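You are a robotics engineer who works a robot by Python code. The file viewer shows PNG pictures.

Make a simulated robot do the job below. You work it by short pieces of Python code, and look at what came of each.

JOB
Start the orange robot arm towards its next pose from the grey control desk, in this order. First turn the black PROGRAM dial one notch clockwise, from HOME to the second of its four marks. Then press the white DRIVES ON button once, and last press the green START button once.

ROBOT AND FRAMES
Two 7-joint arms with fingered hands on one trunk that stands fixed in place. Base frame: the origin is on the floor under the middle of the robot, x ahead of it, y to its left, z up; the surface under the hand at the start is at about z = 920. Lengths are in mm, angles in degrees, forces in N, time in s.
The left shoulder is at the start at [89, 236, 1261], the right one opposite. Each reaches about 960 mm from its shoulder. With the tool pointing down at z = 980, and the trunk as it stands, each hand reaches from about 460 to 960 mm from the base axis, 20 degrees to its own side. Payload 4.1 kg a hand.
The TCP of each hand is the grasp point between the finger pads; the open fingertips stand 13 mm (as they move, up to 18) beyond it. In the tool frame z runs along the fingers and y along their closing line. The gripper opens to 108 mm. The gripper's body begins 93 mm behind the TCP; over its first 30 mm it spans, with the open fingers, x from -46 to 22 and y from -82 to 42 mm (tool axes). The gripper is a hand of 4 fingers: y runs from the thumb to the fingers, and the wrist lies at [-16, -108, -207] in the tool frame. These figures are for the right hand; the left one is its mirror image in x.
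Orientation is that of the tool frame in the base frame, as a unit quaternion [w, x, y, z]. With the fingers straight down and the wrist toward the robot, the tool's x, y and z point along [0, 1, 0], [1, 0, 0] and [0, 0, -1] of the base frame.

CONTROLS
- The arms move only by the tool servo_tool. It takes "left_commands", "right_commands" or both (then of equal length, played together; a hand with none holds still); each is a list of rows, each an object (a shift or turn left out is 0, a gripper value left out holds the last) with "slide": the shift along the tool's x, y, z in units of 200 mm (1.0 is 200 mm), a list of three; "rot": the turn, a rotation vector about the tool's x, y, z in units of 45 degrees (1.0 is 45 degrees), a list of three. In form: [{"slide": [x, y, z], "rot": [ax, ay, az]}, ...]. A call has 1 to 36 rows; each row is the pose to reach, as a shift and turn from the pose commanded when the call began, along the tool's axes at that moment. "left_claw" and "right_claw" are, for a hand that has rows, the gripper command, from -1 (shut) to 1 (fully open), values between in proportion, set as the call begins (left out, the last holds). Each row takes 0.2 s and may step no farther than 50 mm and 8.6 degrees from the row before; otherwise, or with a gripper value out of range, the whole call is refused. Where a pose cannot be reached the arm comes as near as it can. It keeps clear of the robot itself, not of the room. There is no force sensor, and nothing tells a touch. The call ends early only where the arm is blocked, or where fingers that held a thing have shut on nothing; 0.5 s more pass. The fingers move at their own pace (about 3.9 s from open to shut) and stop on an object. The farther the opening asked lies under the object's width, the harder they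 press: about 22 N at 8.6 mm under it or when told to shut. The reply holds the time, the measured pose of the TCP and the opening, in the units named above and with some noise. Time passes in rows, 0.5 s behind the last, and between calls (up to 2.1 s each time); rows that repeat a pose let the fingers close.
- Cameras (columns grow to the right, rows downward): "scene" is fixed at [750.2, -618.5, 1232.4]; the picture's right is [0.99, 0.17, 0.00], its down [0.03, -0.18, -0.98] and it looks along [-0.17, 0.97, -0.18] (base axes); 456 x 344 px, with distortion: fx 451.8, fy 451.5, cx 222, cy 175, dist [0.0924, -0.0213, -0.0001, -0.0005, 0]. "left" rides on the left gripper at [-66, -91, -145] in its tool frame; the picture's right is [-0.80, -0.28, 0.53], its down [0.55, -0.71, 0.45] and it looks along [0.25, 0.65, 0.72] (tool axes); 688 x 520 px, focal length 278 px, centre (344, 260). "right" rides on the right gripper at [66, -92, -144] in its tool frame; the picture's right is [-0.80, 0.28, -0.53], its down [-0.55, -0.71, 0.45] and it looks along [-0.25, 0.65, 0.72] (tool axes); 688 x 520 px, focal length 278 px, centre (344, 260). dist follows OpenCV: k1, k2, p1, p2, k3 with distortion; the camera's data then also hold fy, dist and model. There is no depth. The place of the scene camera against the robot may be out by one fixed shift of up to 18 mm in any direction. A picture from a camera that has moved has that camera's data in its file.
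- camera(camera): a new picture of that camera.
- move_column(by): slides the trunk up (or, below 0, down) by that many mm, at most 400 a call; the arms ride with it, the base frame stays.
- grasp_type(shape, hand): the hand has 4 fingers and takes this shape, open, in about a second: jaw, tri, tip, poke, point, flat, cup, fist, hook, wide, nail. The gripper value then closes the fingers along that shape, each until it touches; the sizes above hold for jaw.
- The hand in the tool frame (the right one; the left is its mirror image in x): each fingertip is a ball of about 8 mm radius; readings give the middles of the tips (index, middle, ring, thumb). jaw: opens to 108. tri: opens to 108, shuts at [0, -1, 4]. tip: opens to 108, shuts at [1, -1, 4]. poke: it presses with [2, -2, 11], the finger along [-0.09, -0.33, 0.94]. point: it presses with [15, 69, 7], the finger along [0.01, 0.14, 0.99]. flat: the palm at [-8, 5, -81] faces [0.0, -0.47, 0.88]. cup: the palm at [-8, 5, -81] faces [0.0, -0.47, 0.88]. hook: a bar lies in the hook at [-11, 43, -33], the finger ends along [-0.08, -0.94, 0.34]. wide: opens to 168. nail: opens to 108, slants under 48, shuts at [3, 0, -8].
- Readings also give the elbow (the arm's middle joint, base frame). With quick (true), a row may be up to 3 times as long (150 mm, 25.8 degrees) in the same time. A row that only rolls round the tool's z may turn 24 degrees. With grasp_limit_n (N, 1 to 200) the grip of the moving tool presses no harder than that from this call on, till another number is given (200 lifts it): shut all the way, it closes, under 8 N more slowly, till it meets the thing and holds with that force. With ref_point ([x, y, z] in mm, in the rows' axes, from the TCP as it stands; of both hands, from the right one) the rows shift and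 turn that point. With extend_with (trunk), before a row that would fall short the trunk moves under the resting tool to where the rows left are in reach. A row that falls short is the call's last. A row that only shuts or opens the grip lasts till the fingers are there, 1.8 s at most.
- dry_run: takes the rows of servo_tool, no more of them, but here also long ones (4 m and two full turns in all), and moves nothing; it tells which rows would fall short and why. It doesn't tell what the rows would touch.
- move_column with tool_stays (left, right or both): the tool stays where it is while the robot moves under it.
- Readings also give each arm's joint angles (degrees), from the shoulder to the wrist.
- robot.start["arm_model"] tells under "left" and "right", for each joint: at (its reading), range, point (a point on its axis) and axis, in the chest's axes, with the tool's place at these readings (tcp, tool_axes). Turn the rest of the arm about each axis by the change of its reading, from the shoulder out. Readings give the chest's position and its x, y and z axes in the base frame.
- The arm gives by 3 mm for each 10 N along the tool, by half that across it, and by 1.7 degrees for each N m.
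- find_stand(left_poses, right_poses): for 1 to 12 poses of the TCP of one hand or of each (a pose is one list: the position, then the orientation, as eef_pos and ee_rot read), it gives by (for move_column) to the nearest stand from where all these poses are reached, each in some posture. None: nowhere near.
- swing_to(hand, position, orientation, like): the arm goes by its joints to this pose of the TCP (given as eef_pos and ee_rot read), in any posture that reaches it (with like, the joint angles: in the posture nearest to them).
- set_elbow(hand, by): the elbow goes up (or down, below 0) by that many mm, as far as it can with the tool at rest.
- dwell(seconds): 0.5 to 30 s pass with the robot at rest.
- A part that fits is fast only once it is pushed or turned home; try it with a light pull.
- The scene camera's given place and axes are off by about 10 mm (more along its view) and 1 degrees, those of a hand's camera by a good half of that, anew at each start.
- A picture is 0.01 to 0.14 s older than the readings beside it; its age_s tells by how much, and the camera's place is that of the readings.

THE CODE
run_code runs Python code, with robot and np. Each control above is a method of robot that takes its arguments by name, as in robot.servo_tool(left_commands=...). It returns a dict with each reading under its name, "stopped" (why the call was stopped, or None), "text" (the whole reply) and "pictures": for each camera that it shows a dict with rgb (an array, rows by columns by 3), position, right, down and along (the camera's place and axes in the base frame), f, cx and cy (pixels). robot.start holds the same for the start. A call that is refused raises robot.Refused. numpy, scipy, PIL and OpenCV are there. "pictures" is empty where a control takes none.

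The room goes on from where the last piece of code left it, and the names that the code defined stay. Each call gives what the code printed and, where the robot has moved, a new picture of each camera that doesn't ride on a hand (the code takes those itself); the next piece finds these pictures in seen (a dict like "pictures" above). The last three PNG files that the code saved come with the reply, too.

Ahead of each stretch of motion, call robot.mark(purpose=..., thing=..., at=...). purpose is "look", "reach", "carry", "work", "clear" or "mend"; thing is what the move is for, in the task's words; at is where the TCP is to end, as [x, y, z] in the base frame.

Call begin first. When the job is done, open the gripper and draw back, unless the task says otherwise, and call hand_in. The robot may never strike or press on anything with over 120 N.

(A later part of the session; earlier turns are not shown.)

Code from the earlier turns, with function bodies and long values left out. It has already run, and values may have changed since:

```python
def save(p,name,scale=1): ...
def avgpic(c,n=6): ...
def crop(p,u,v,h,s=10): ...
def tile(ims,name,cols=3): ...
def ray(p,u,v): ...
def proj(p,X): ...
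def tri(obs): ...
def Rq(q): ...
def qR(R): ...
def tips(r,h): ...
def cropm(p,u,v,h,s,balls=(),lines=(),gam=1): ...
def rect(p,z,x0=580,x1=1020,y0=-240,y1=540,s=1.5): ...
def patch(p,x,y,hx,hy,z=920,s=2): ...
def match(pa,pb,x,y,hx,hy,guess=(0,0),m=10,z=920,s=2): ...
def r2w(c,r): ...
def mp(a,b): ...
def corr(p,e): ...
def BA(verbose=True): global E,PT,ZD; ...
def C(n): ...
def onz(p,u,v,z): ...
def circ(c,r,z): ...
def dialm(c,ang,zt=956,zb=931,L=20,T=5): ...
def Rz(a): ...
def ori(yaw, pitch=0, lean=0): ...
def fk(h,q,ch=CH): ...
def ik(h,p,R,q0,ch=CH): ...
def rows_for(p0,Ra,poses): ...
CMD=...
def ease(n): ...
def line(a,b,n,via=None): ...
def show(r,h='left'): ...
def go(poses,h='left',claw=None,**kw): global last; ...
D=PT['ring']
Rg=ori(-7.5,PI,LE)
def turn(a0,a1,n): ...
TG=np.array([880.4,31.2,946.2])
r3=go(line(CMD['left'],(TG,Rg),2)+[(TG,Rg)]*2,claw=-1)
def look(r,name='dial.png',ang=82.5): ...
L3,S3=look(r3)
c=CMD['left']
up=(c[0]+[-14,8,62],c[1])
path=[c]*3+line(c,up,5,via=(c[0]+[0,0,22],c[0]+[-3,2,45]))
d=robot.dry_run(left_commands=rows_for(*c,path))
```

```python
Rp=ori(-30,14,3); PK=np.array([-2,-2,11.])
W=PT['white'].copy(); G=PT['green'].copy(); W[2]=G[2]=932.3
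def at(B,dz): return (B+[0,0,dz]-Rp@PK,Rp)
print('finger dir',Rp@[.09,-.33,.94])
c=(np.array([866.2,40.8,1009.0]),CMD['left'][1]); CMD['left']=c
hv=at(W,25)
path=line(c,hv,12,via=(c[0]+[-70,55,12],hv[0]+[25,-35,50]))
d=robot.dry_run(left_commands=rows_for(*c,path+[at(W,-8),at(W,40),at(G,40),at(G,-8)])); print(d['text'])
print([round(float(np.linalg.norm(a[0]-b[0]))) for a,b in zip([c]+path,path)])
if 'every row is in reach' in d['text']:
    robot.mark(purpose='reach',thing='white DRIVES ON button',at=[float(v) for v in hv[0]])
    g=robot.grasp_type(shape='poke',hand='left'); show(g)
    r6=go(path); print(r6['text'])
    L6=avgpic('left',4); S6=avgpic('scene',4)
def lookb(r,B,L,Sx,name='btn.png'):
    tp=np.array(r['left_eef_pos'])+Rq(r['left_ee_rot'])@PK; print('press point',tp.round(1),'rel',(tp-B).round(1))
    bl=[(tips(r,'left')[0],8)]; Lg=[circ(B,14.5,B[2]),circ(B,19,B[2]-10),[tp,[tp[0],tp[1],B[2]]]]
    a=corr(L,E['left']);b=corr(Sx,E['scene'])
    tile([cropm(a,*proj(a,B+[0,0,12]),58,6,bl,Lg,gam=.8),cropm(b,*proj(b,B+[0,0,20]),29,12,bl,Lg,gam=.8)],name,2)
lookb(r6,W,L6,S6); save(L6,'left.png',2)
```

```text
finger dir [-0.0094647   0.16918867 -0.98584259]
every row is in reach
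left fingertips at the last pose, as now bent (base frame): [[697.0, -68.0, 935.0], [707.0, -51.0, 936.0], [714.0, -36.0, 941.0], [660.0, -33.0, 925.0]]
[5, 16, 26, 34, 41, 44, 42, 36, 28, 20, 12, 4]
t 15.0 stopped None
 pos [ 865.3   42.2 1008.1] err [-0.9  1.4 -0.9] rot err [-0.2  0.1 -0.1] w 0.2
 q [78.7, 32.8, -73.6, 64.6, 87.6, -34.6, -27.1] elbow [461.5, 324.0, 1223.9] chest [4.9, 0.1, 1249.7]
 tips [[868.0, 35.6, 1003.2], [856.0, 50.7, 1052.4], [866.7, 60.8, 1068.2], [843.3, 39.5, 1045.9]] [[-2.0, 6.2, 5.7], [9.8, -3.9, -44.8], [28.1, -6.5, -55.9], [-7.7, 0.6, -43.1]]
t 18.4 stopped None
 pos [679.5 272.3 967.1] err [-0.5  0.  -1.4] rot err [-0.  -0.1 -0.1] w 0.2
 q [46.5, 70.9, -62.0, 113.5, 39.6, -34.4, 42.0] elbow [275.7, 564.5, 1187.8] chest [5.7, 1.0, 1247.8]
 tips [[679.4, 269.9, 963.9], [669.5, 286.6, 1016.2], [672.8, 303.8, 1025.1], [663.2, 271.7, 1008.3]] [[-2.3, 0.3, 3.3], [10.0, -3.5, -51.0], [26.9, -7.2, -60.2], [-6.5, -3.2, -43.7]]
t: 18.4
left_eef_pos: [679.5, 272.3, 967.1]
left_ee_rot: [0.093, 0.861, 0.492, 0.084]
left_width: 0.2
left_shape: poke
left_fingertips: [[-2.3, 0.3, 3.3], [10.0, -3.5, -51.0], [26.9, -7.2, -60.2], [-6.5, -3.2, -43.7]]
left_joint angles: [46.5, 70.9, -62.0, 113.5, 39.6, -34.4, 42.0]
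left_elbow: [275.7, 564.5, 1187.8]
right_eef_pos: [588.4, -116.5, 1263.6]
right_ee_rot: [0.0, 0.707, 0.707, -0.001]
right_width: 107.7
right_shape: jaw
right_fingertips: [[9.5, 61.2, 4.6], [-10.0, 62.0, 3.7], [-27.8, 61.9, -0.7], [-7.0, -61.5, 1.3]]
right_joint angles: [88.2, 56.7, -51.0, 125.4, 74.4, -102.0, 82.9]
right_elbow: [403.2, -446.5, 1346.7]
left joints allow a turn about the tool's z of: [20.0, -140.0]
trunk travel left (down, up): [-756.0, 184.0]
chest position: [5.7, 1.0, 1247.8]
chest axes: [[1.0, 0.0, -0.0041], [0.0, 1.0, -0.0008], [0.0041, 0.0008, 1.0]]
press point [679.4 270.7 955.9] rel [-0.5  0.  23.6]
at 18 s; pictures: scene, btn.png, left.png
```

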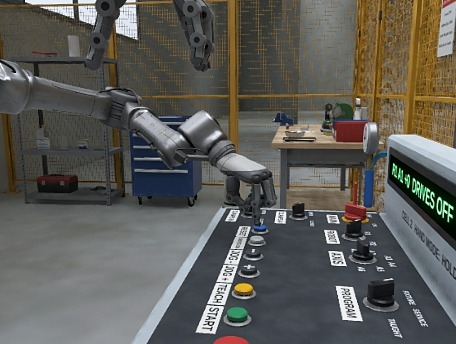

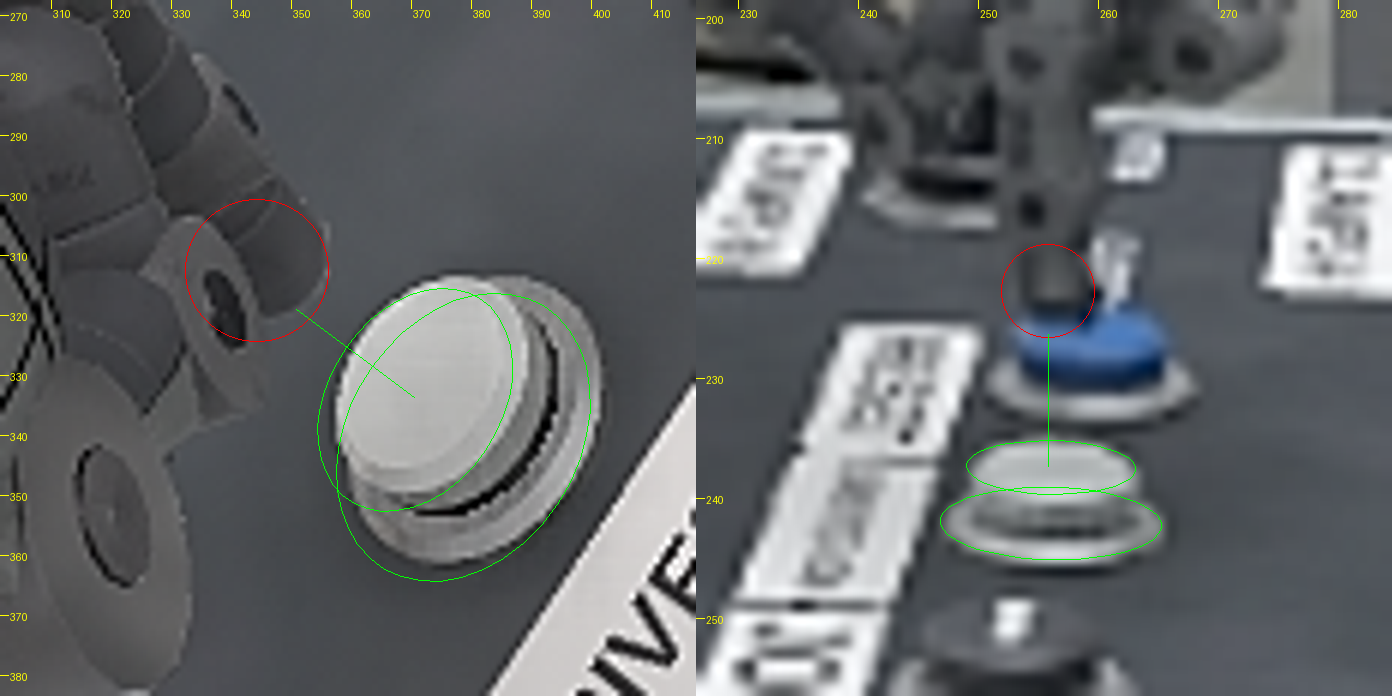

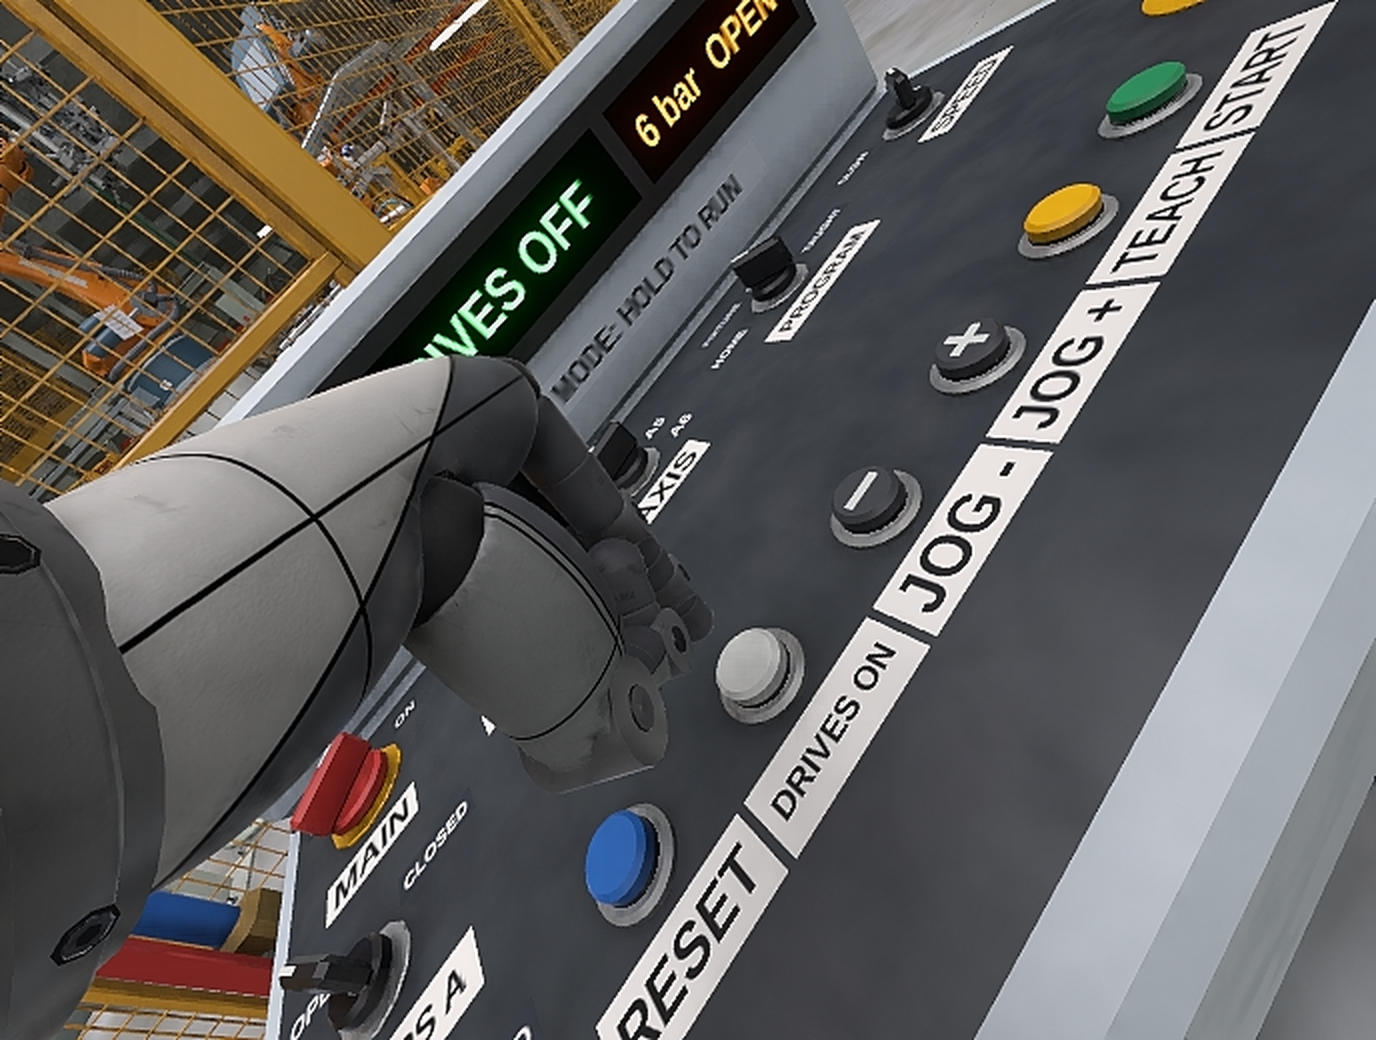

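```python
W=W+[0.3,-2.3,0]
c=CMD['left']; dn=at(W,-6.5)
robot.mark(purpose='work',thing='white DRIVES ON button',at=[float(v) for v in dn[0]])
r7=go(line(c,dn,5,via=(at(W,10)[0],at(W,1)[0])))
L7=avgpic('left',3); S7=avgpic('scene',3); lookb(r7,W,L7,S7); save(L7,'left.png',2)
```

```text
t 19.9 stopped None
 pos [680.2 270.3 940.8] err [-0.1  0.3  3.8] rot err [-0.1 -0.3 -0.3] w 0.2
 q [43.4, 68.3, -61.5, 111.1, 35.8, -32.9, 42.3] elbow [277.4, 558.0, 1164.2] chest [3.9, 0.1, 1247.5]
 tips [[679.1, 267.9, 937.0], [670.1, 284.8, 989.8], [673.3, 301.9, 998.7], [663.4, 270.6, 982.7]] [[-2.8, -0.7, 3.6], [10.0, -3.5, -51.0], [26.9, -7.2, -60.2], [-6.0, -3.7, -44.6]]
press point [680.2 268.7 929.6] rel [-0.1  0.3 -2.7]
at 20 s; pictures: scene, btn.png, left.png
```

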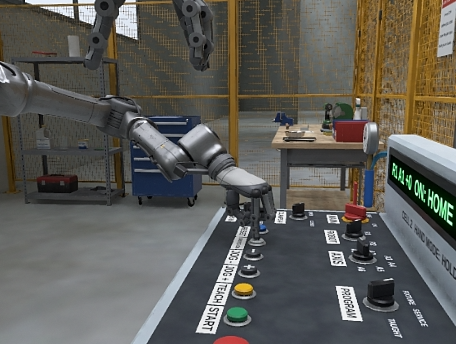

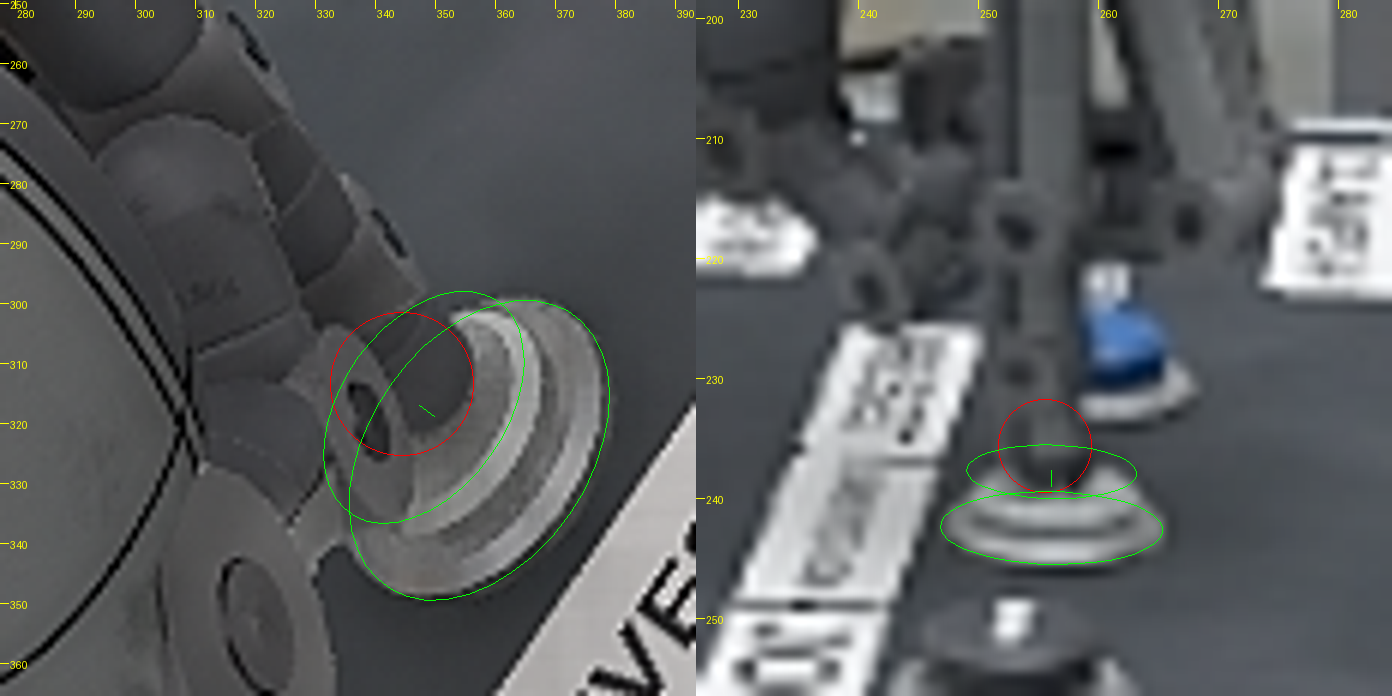

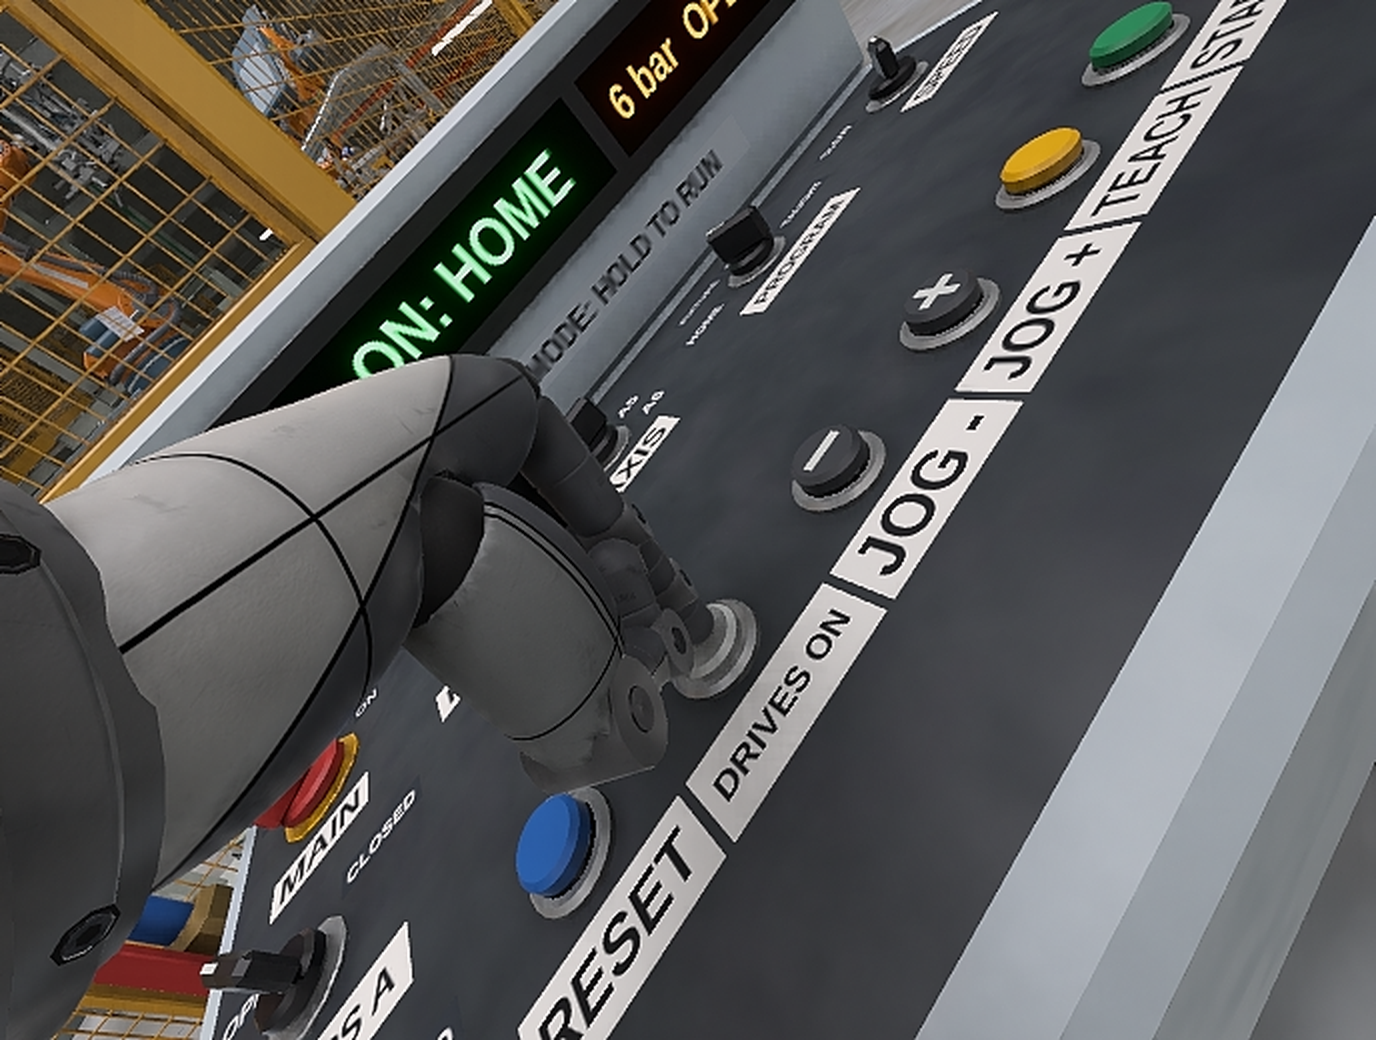

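```python
c=CMD['left']; hv=at(G,22)
path=line(c,hv,16,via=(at(W,70)[0]+[0,-10,0],at(G,70)[0]+[0,30,0]))
print([round(float(np.linalg.norm(a[0]-b[0]))) for a,b in zip([c]+path,path)],[(p+Rp@PK).round()[1:].tolist() for p,_ in path])
d=robot.dry_run(left_commands=rows_for(*c,path+[at(G,-7)])); print(d['text'])
if 'every row is in reach' in d['text']:
    robot.mark(purpose='reach',thing='green START button',at=[float(v) for v in hv[0]])
    r8=go(path)
    L8=avgpic('left',3); S8=avgpic('scene',3); R8=avgpic('right',3); lookb(r8,G,L8,S8); save(L8,'left.png',2); save(R8,'right.png',2)
```

```text
[3, 7, 12, 17, 24, 31, 37, 41, 42, 38, 33, 25, 17, 11, 6, 2] [[268.0, 928.0], [266.0, 935.0], [259.0, 945.0], [246.0, 956.0], [225.0, 967.0], [195.0, 976.0], [158.0, 983.0], [117.0, 987.0], [75.0, 987.0], [37.0, 985.0], [5.0, 980.0], [-19.0, 973.0], [-35.0, 966.0], [-44.0, 960.0], [-49.0, 956.0], [-50.0, 954.0]]
every row is in reach
left fingertips at the last pose, as now bent (base frame): [[678.0, -50.0, 931.0], [670.0, -33.0, 984.0], [674.0, -16.0, 993.0], [663.0, -47.0, 976.0]]
t 23.9 stopped None
 pos [679.7 -47.1 963.1] err [-1.4  1.  -2.4] rot err [ 0.1 -0.  -0. ] w 0.2
 q [58.9, 31.0, -68.5, 104.8, 21.0, -63.6, 59.7] elbow [419.7, 350.8, 1100.2] chest [4.9, -1.5, 1249.4]
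 tips [[680.5, -49.4, 958.9], [669.8, -32.9, 1012.2], [673.0, -15.7, 1021.1], [663.9, -47.9, 1004.8]] [[-1.8, 0.8, 4.4], [10.0, -3.5, -51.0], [26.9, -7.2, -60.2], [-6.3, -2.7, -44.1]]
press point [679.6 -48.7 951.9] rel [-1.4  1.  19.6]
at 24 s; pictures: scene, btn.png, left.png, right.png
```

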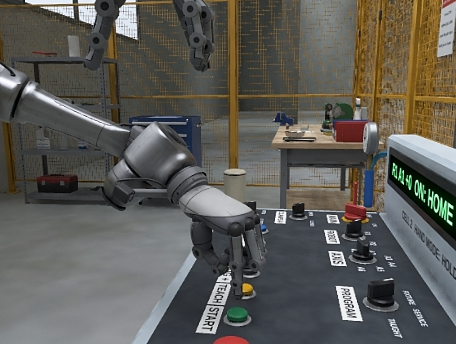

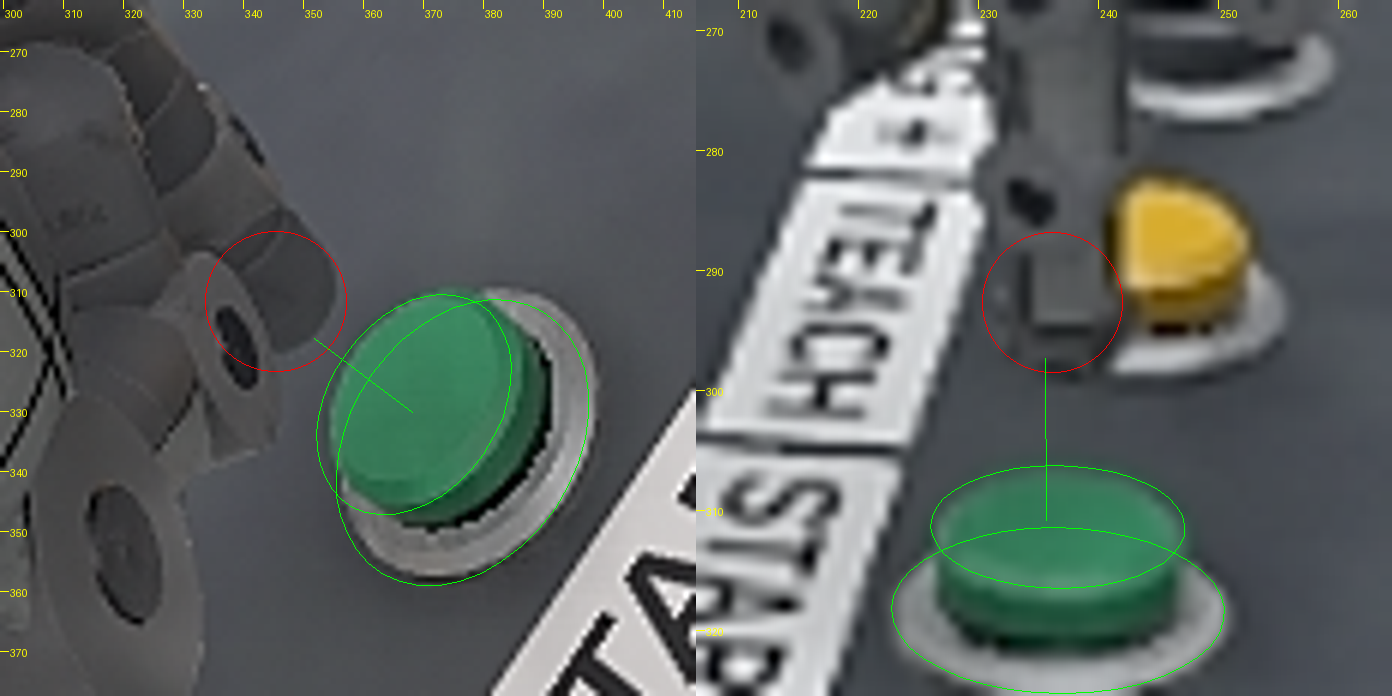

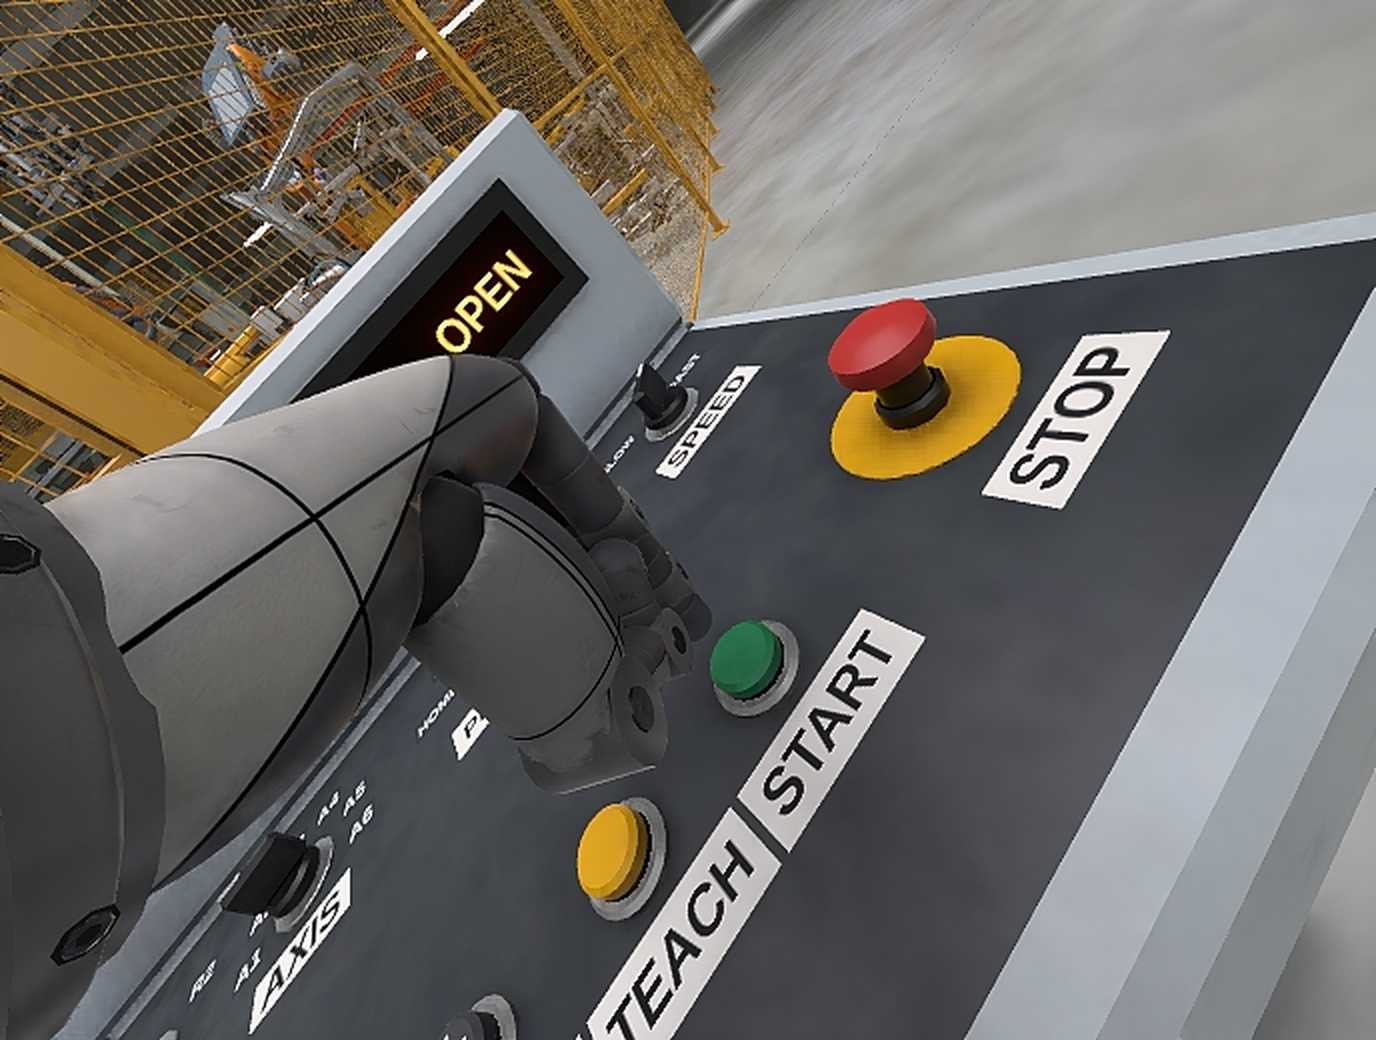

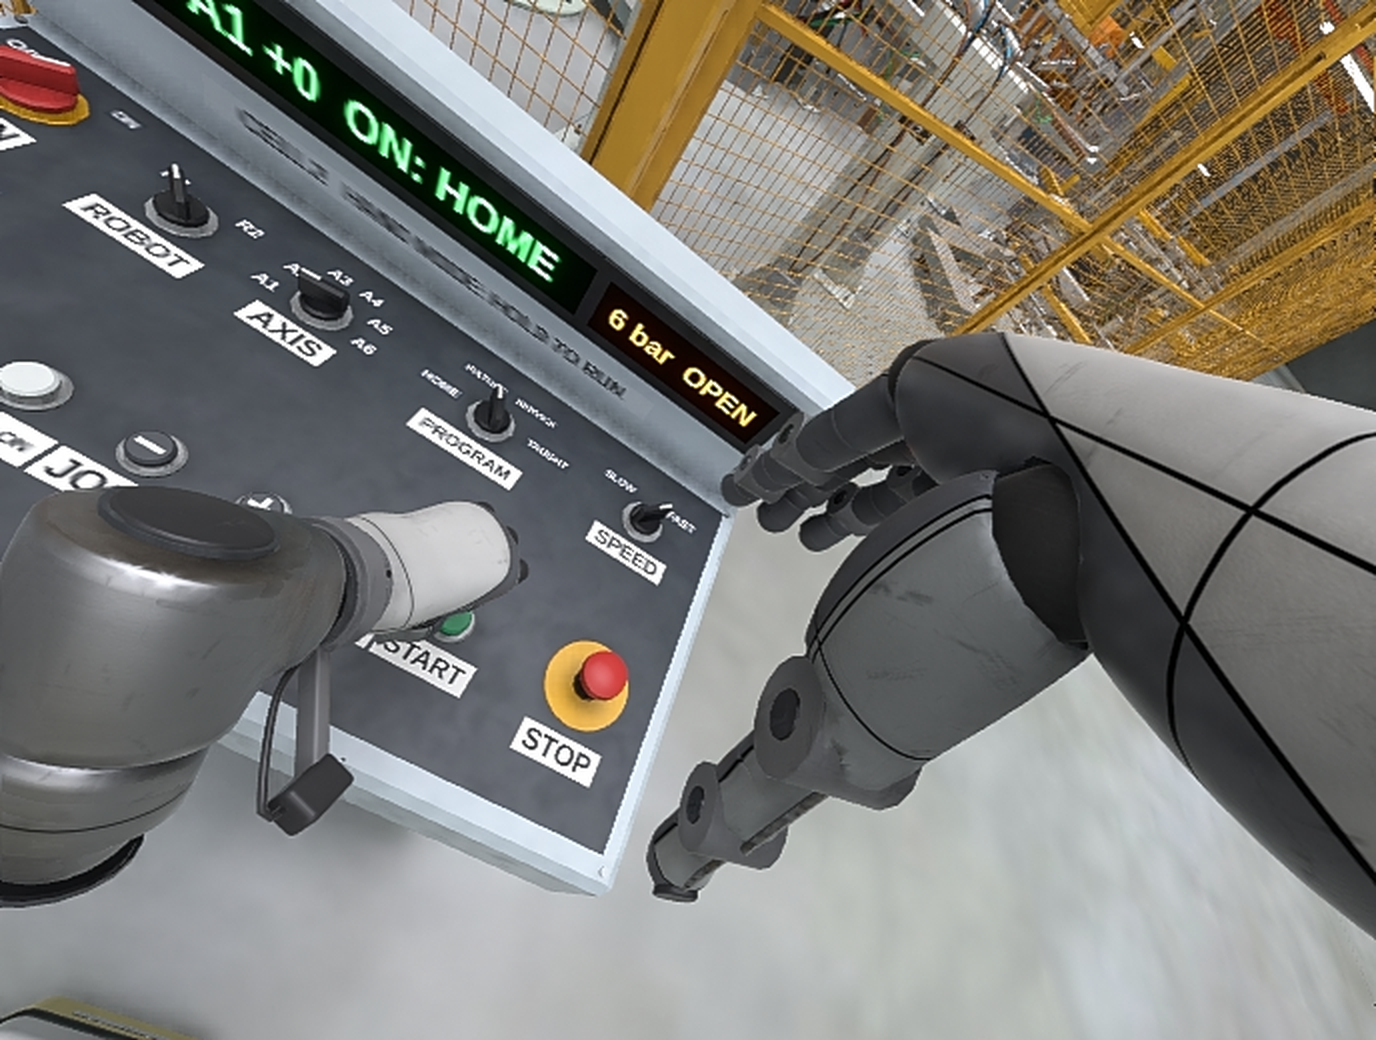

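```python
G=G+[0,-0.8,0]
c=CMD['left']; dn=at(G,-6.5)
robot.mark(purpose='work',thing='green START button',at=[float(v) for v in dn[0]])
r9=go(line(c,dn,5,via=(at(G,9)[0],at(G,1)[0])))
L9=avgpic('left',1); S9=avgpic('scene',1); R9=avgpic('right',1); lookb(r9,G,L9,S9); save(L9,'left.png',2); save(R9,'right.png',2)
```

```text
t 25.1 stopped None
 pos [680.3 -48.1 938.9] err [-0.8  0.8  1.9] rot err [-0.1 -0.3 -0.1] w 0.2
 q [56.7, 29.7, -69.2, 102.4, 18.1, -61.4, 59.7] elbow [410.4, 346.1, 1083.1] chest [4.7, -0.8, 1248.5]
 tips [[679.5, -49.7, 936.0], [670.2, -33.6, 987.9], [673.4, -16.5, 996.8], [664.3, -48.7, 980.6]] [[-1.9, -0.6, 2.7], [10.0, -3.5, -51.0], [26.9, -7.2, -60.2], [-6.3, -2.7, -44.1]]
press point [680.3 -49.7 927.7] rel [-0.8  0.8 -4.6]
at 26 s; pictures: scene, btn.png, left.png, right.png
```

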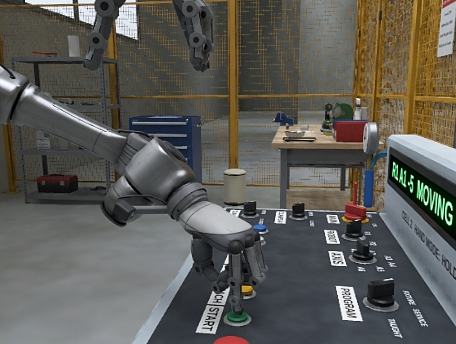

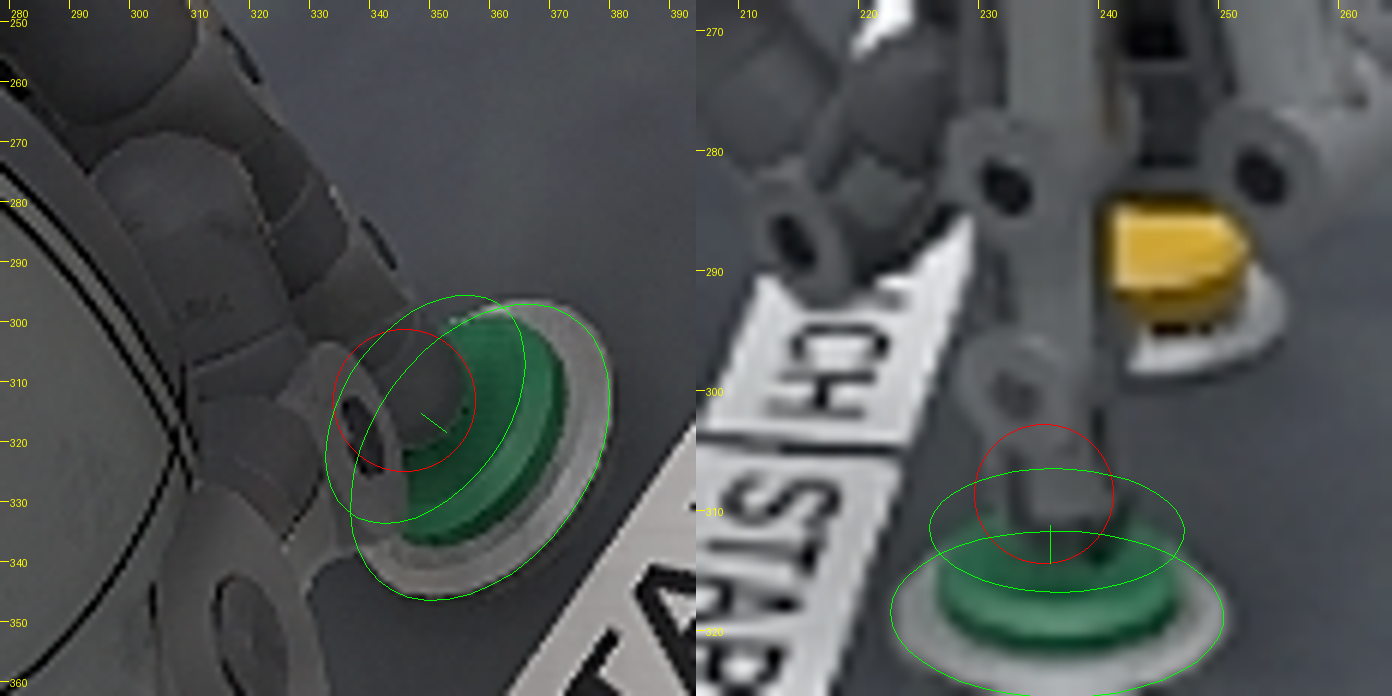

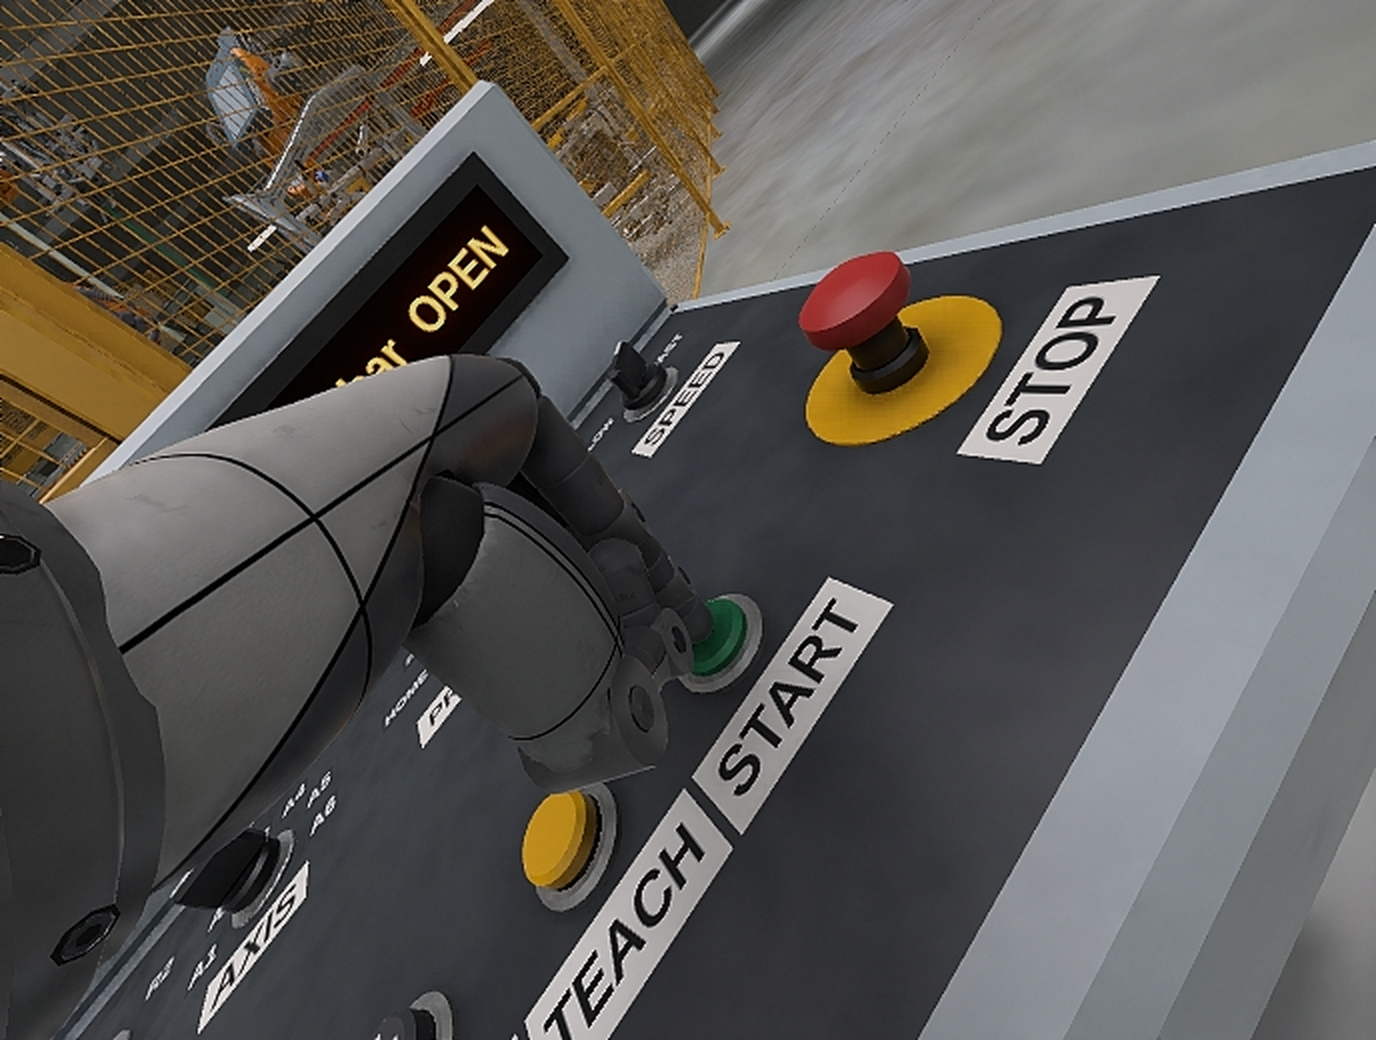

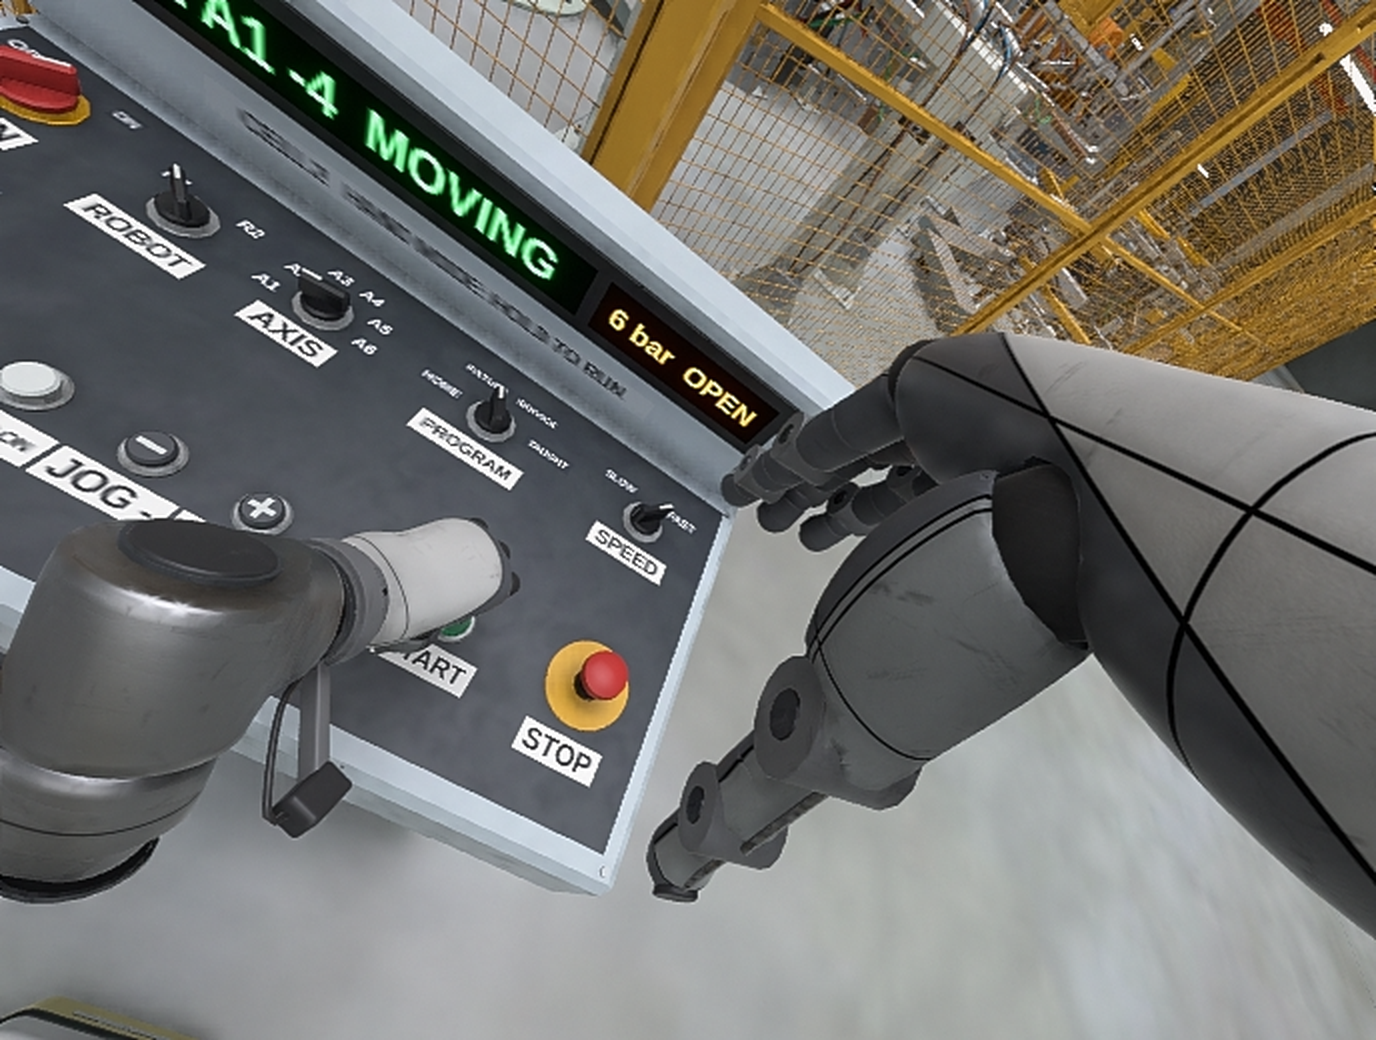

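```python
c=CMD['left']; end=(np.array([610.,90,1110]),Rp)
path=line(c,end,11,via=(c[0]+[0,0,80],end[0]+[30,-65,-40]))
print([round(float(np.linalg.norm(a[0]-b[0]))) for a,b in zip([c]+path,path)])
d=robot.dry_run(left_commands=rows_for(*c,path)); print(d['text'])
if 'every row is in reach' in d['text']:
    robot.mark(purpose='clear',thing='green START button',at=[float(v) for v in end[0]])
    r10=go(path,claw=1)
    g=robot.grasp_type(shape='jaw',hand='left'); show(g)
    for cn in ['scene','left','right']:
        p=avgpic(cn,1); save(p,cn+'.png',3 if cn=='scene' else 2)
```

```text
[6, 15, 22, 27, 31, 34, 34, 30, 24, 16, 6]
every row is in reach
left fingertips at the last pose, as now bent (base frame): [[610.0, 88.0, 1106.0], [599.0, 105.0, 1157.0], [603.0, 122.0, 1166.0], [593.0, 90.0, 1150.0]]
t 30.4 stopped None
 pos [ 609.8   92.2 1108.4] err [-0.2  2.2 -1.6] rot err [ 0.1  0.1 -0.2] w 0.2
 q [61.7, 57.0, -56.5, 132.9, 40.2, -71.0, 58.8] elbow [370.2, 493.4, 1199.8] chest [5.3, -0.4, 1248.5]
 tips [[608.9, 89.2, 1104.5], [600.0, 106.5, 1157.5], [603.3, 123.6, 1166.4], [594.1, 91.5, 1150.2]] [[-3.3, -0.2, 3.8], [10.0, -3.5, -51.0], [26.9, -7.2, -60.2], [-6.3, -2.7, -44.1]]
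t 31.3 stopped None
 pos [ 610.1   92.4 1108.2] err [ 0.1  2.4 -1.8] rot err [ 0.1  0.1 -0.2] w 104.2
 q [61.8, 57.0, -56.5, 132.8, 40.3, -71.0, 58.7] elbow [370.2, 493.4, 1199.8] chest [5.3, -0.3, 1248.5]
 tips [[657.4, 55.4, 1117.8], [664.7, 72.4, 1117.7], [672.4, 89.1, 1122.9], [564.3, 127.4, 1091.0]] [[-7.7, 60.2, 4.6], [10.6, 57.7, 5.1], [29.2, 57.1, 0.6], [6.3, -59.7, 3.3]]
at 31 s; pictures: scene, scene.png, left.png, right.png
```

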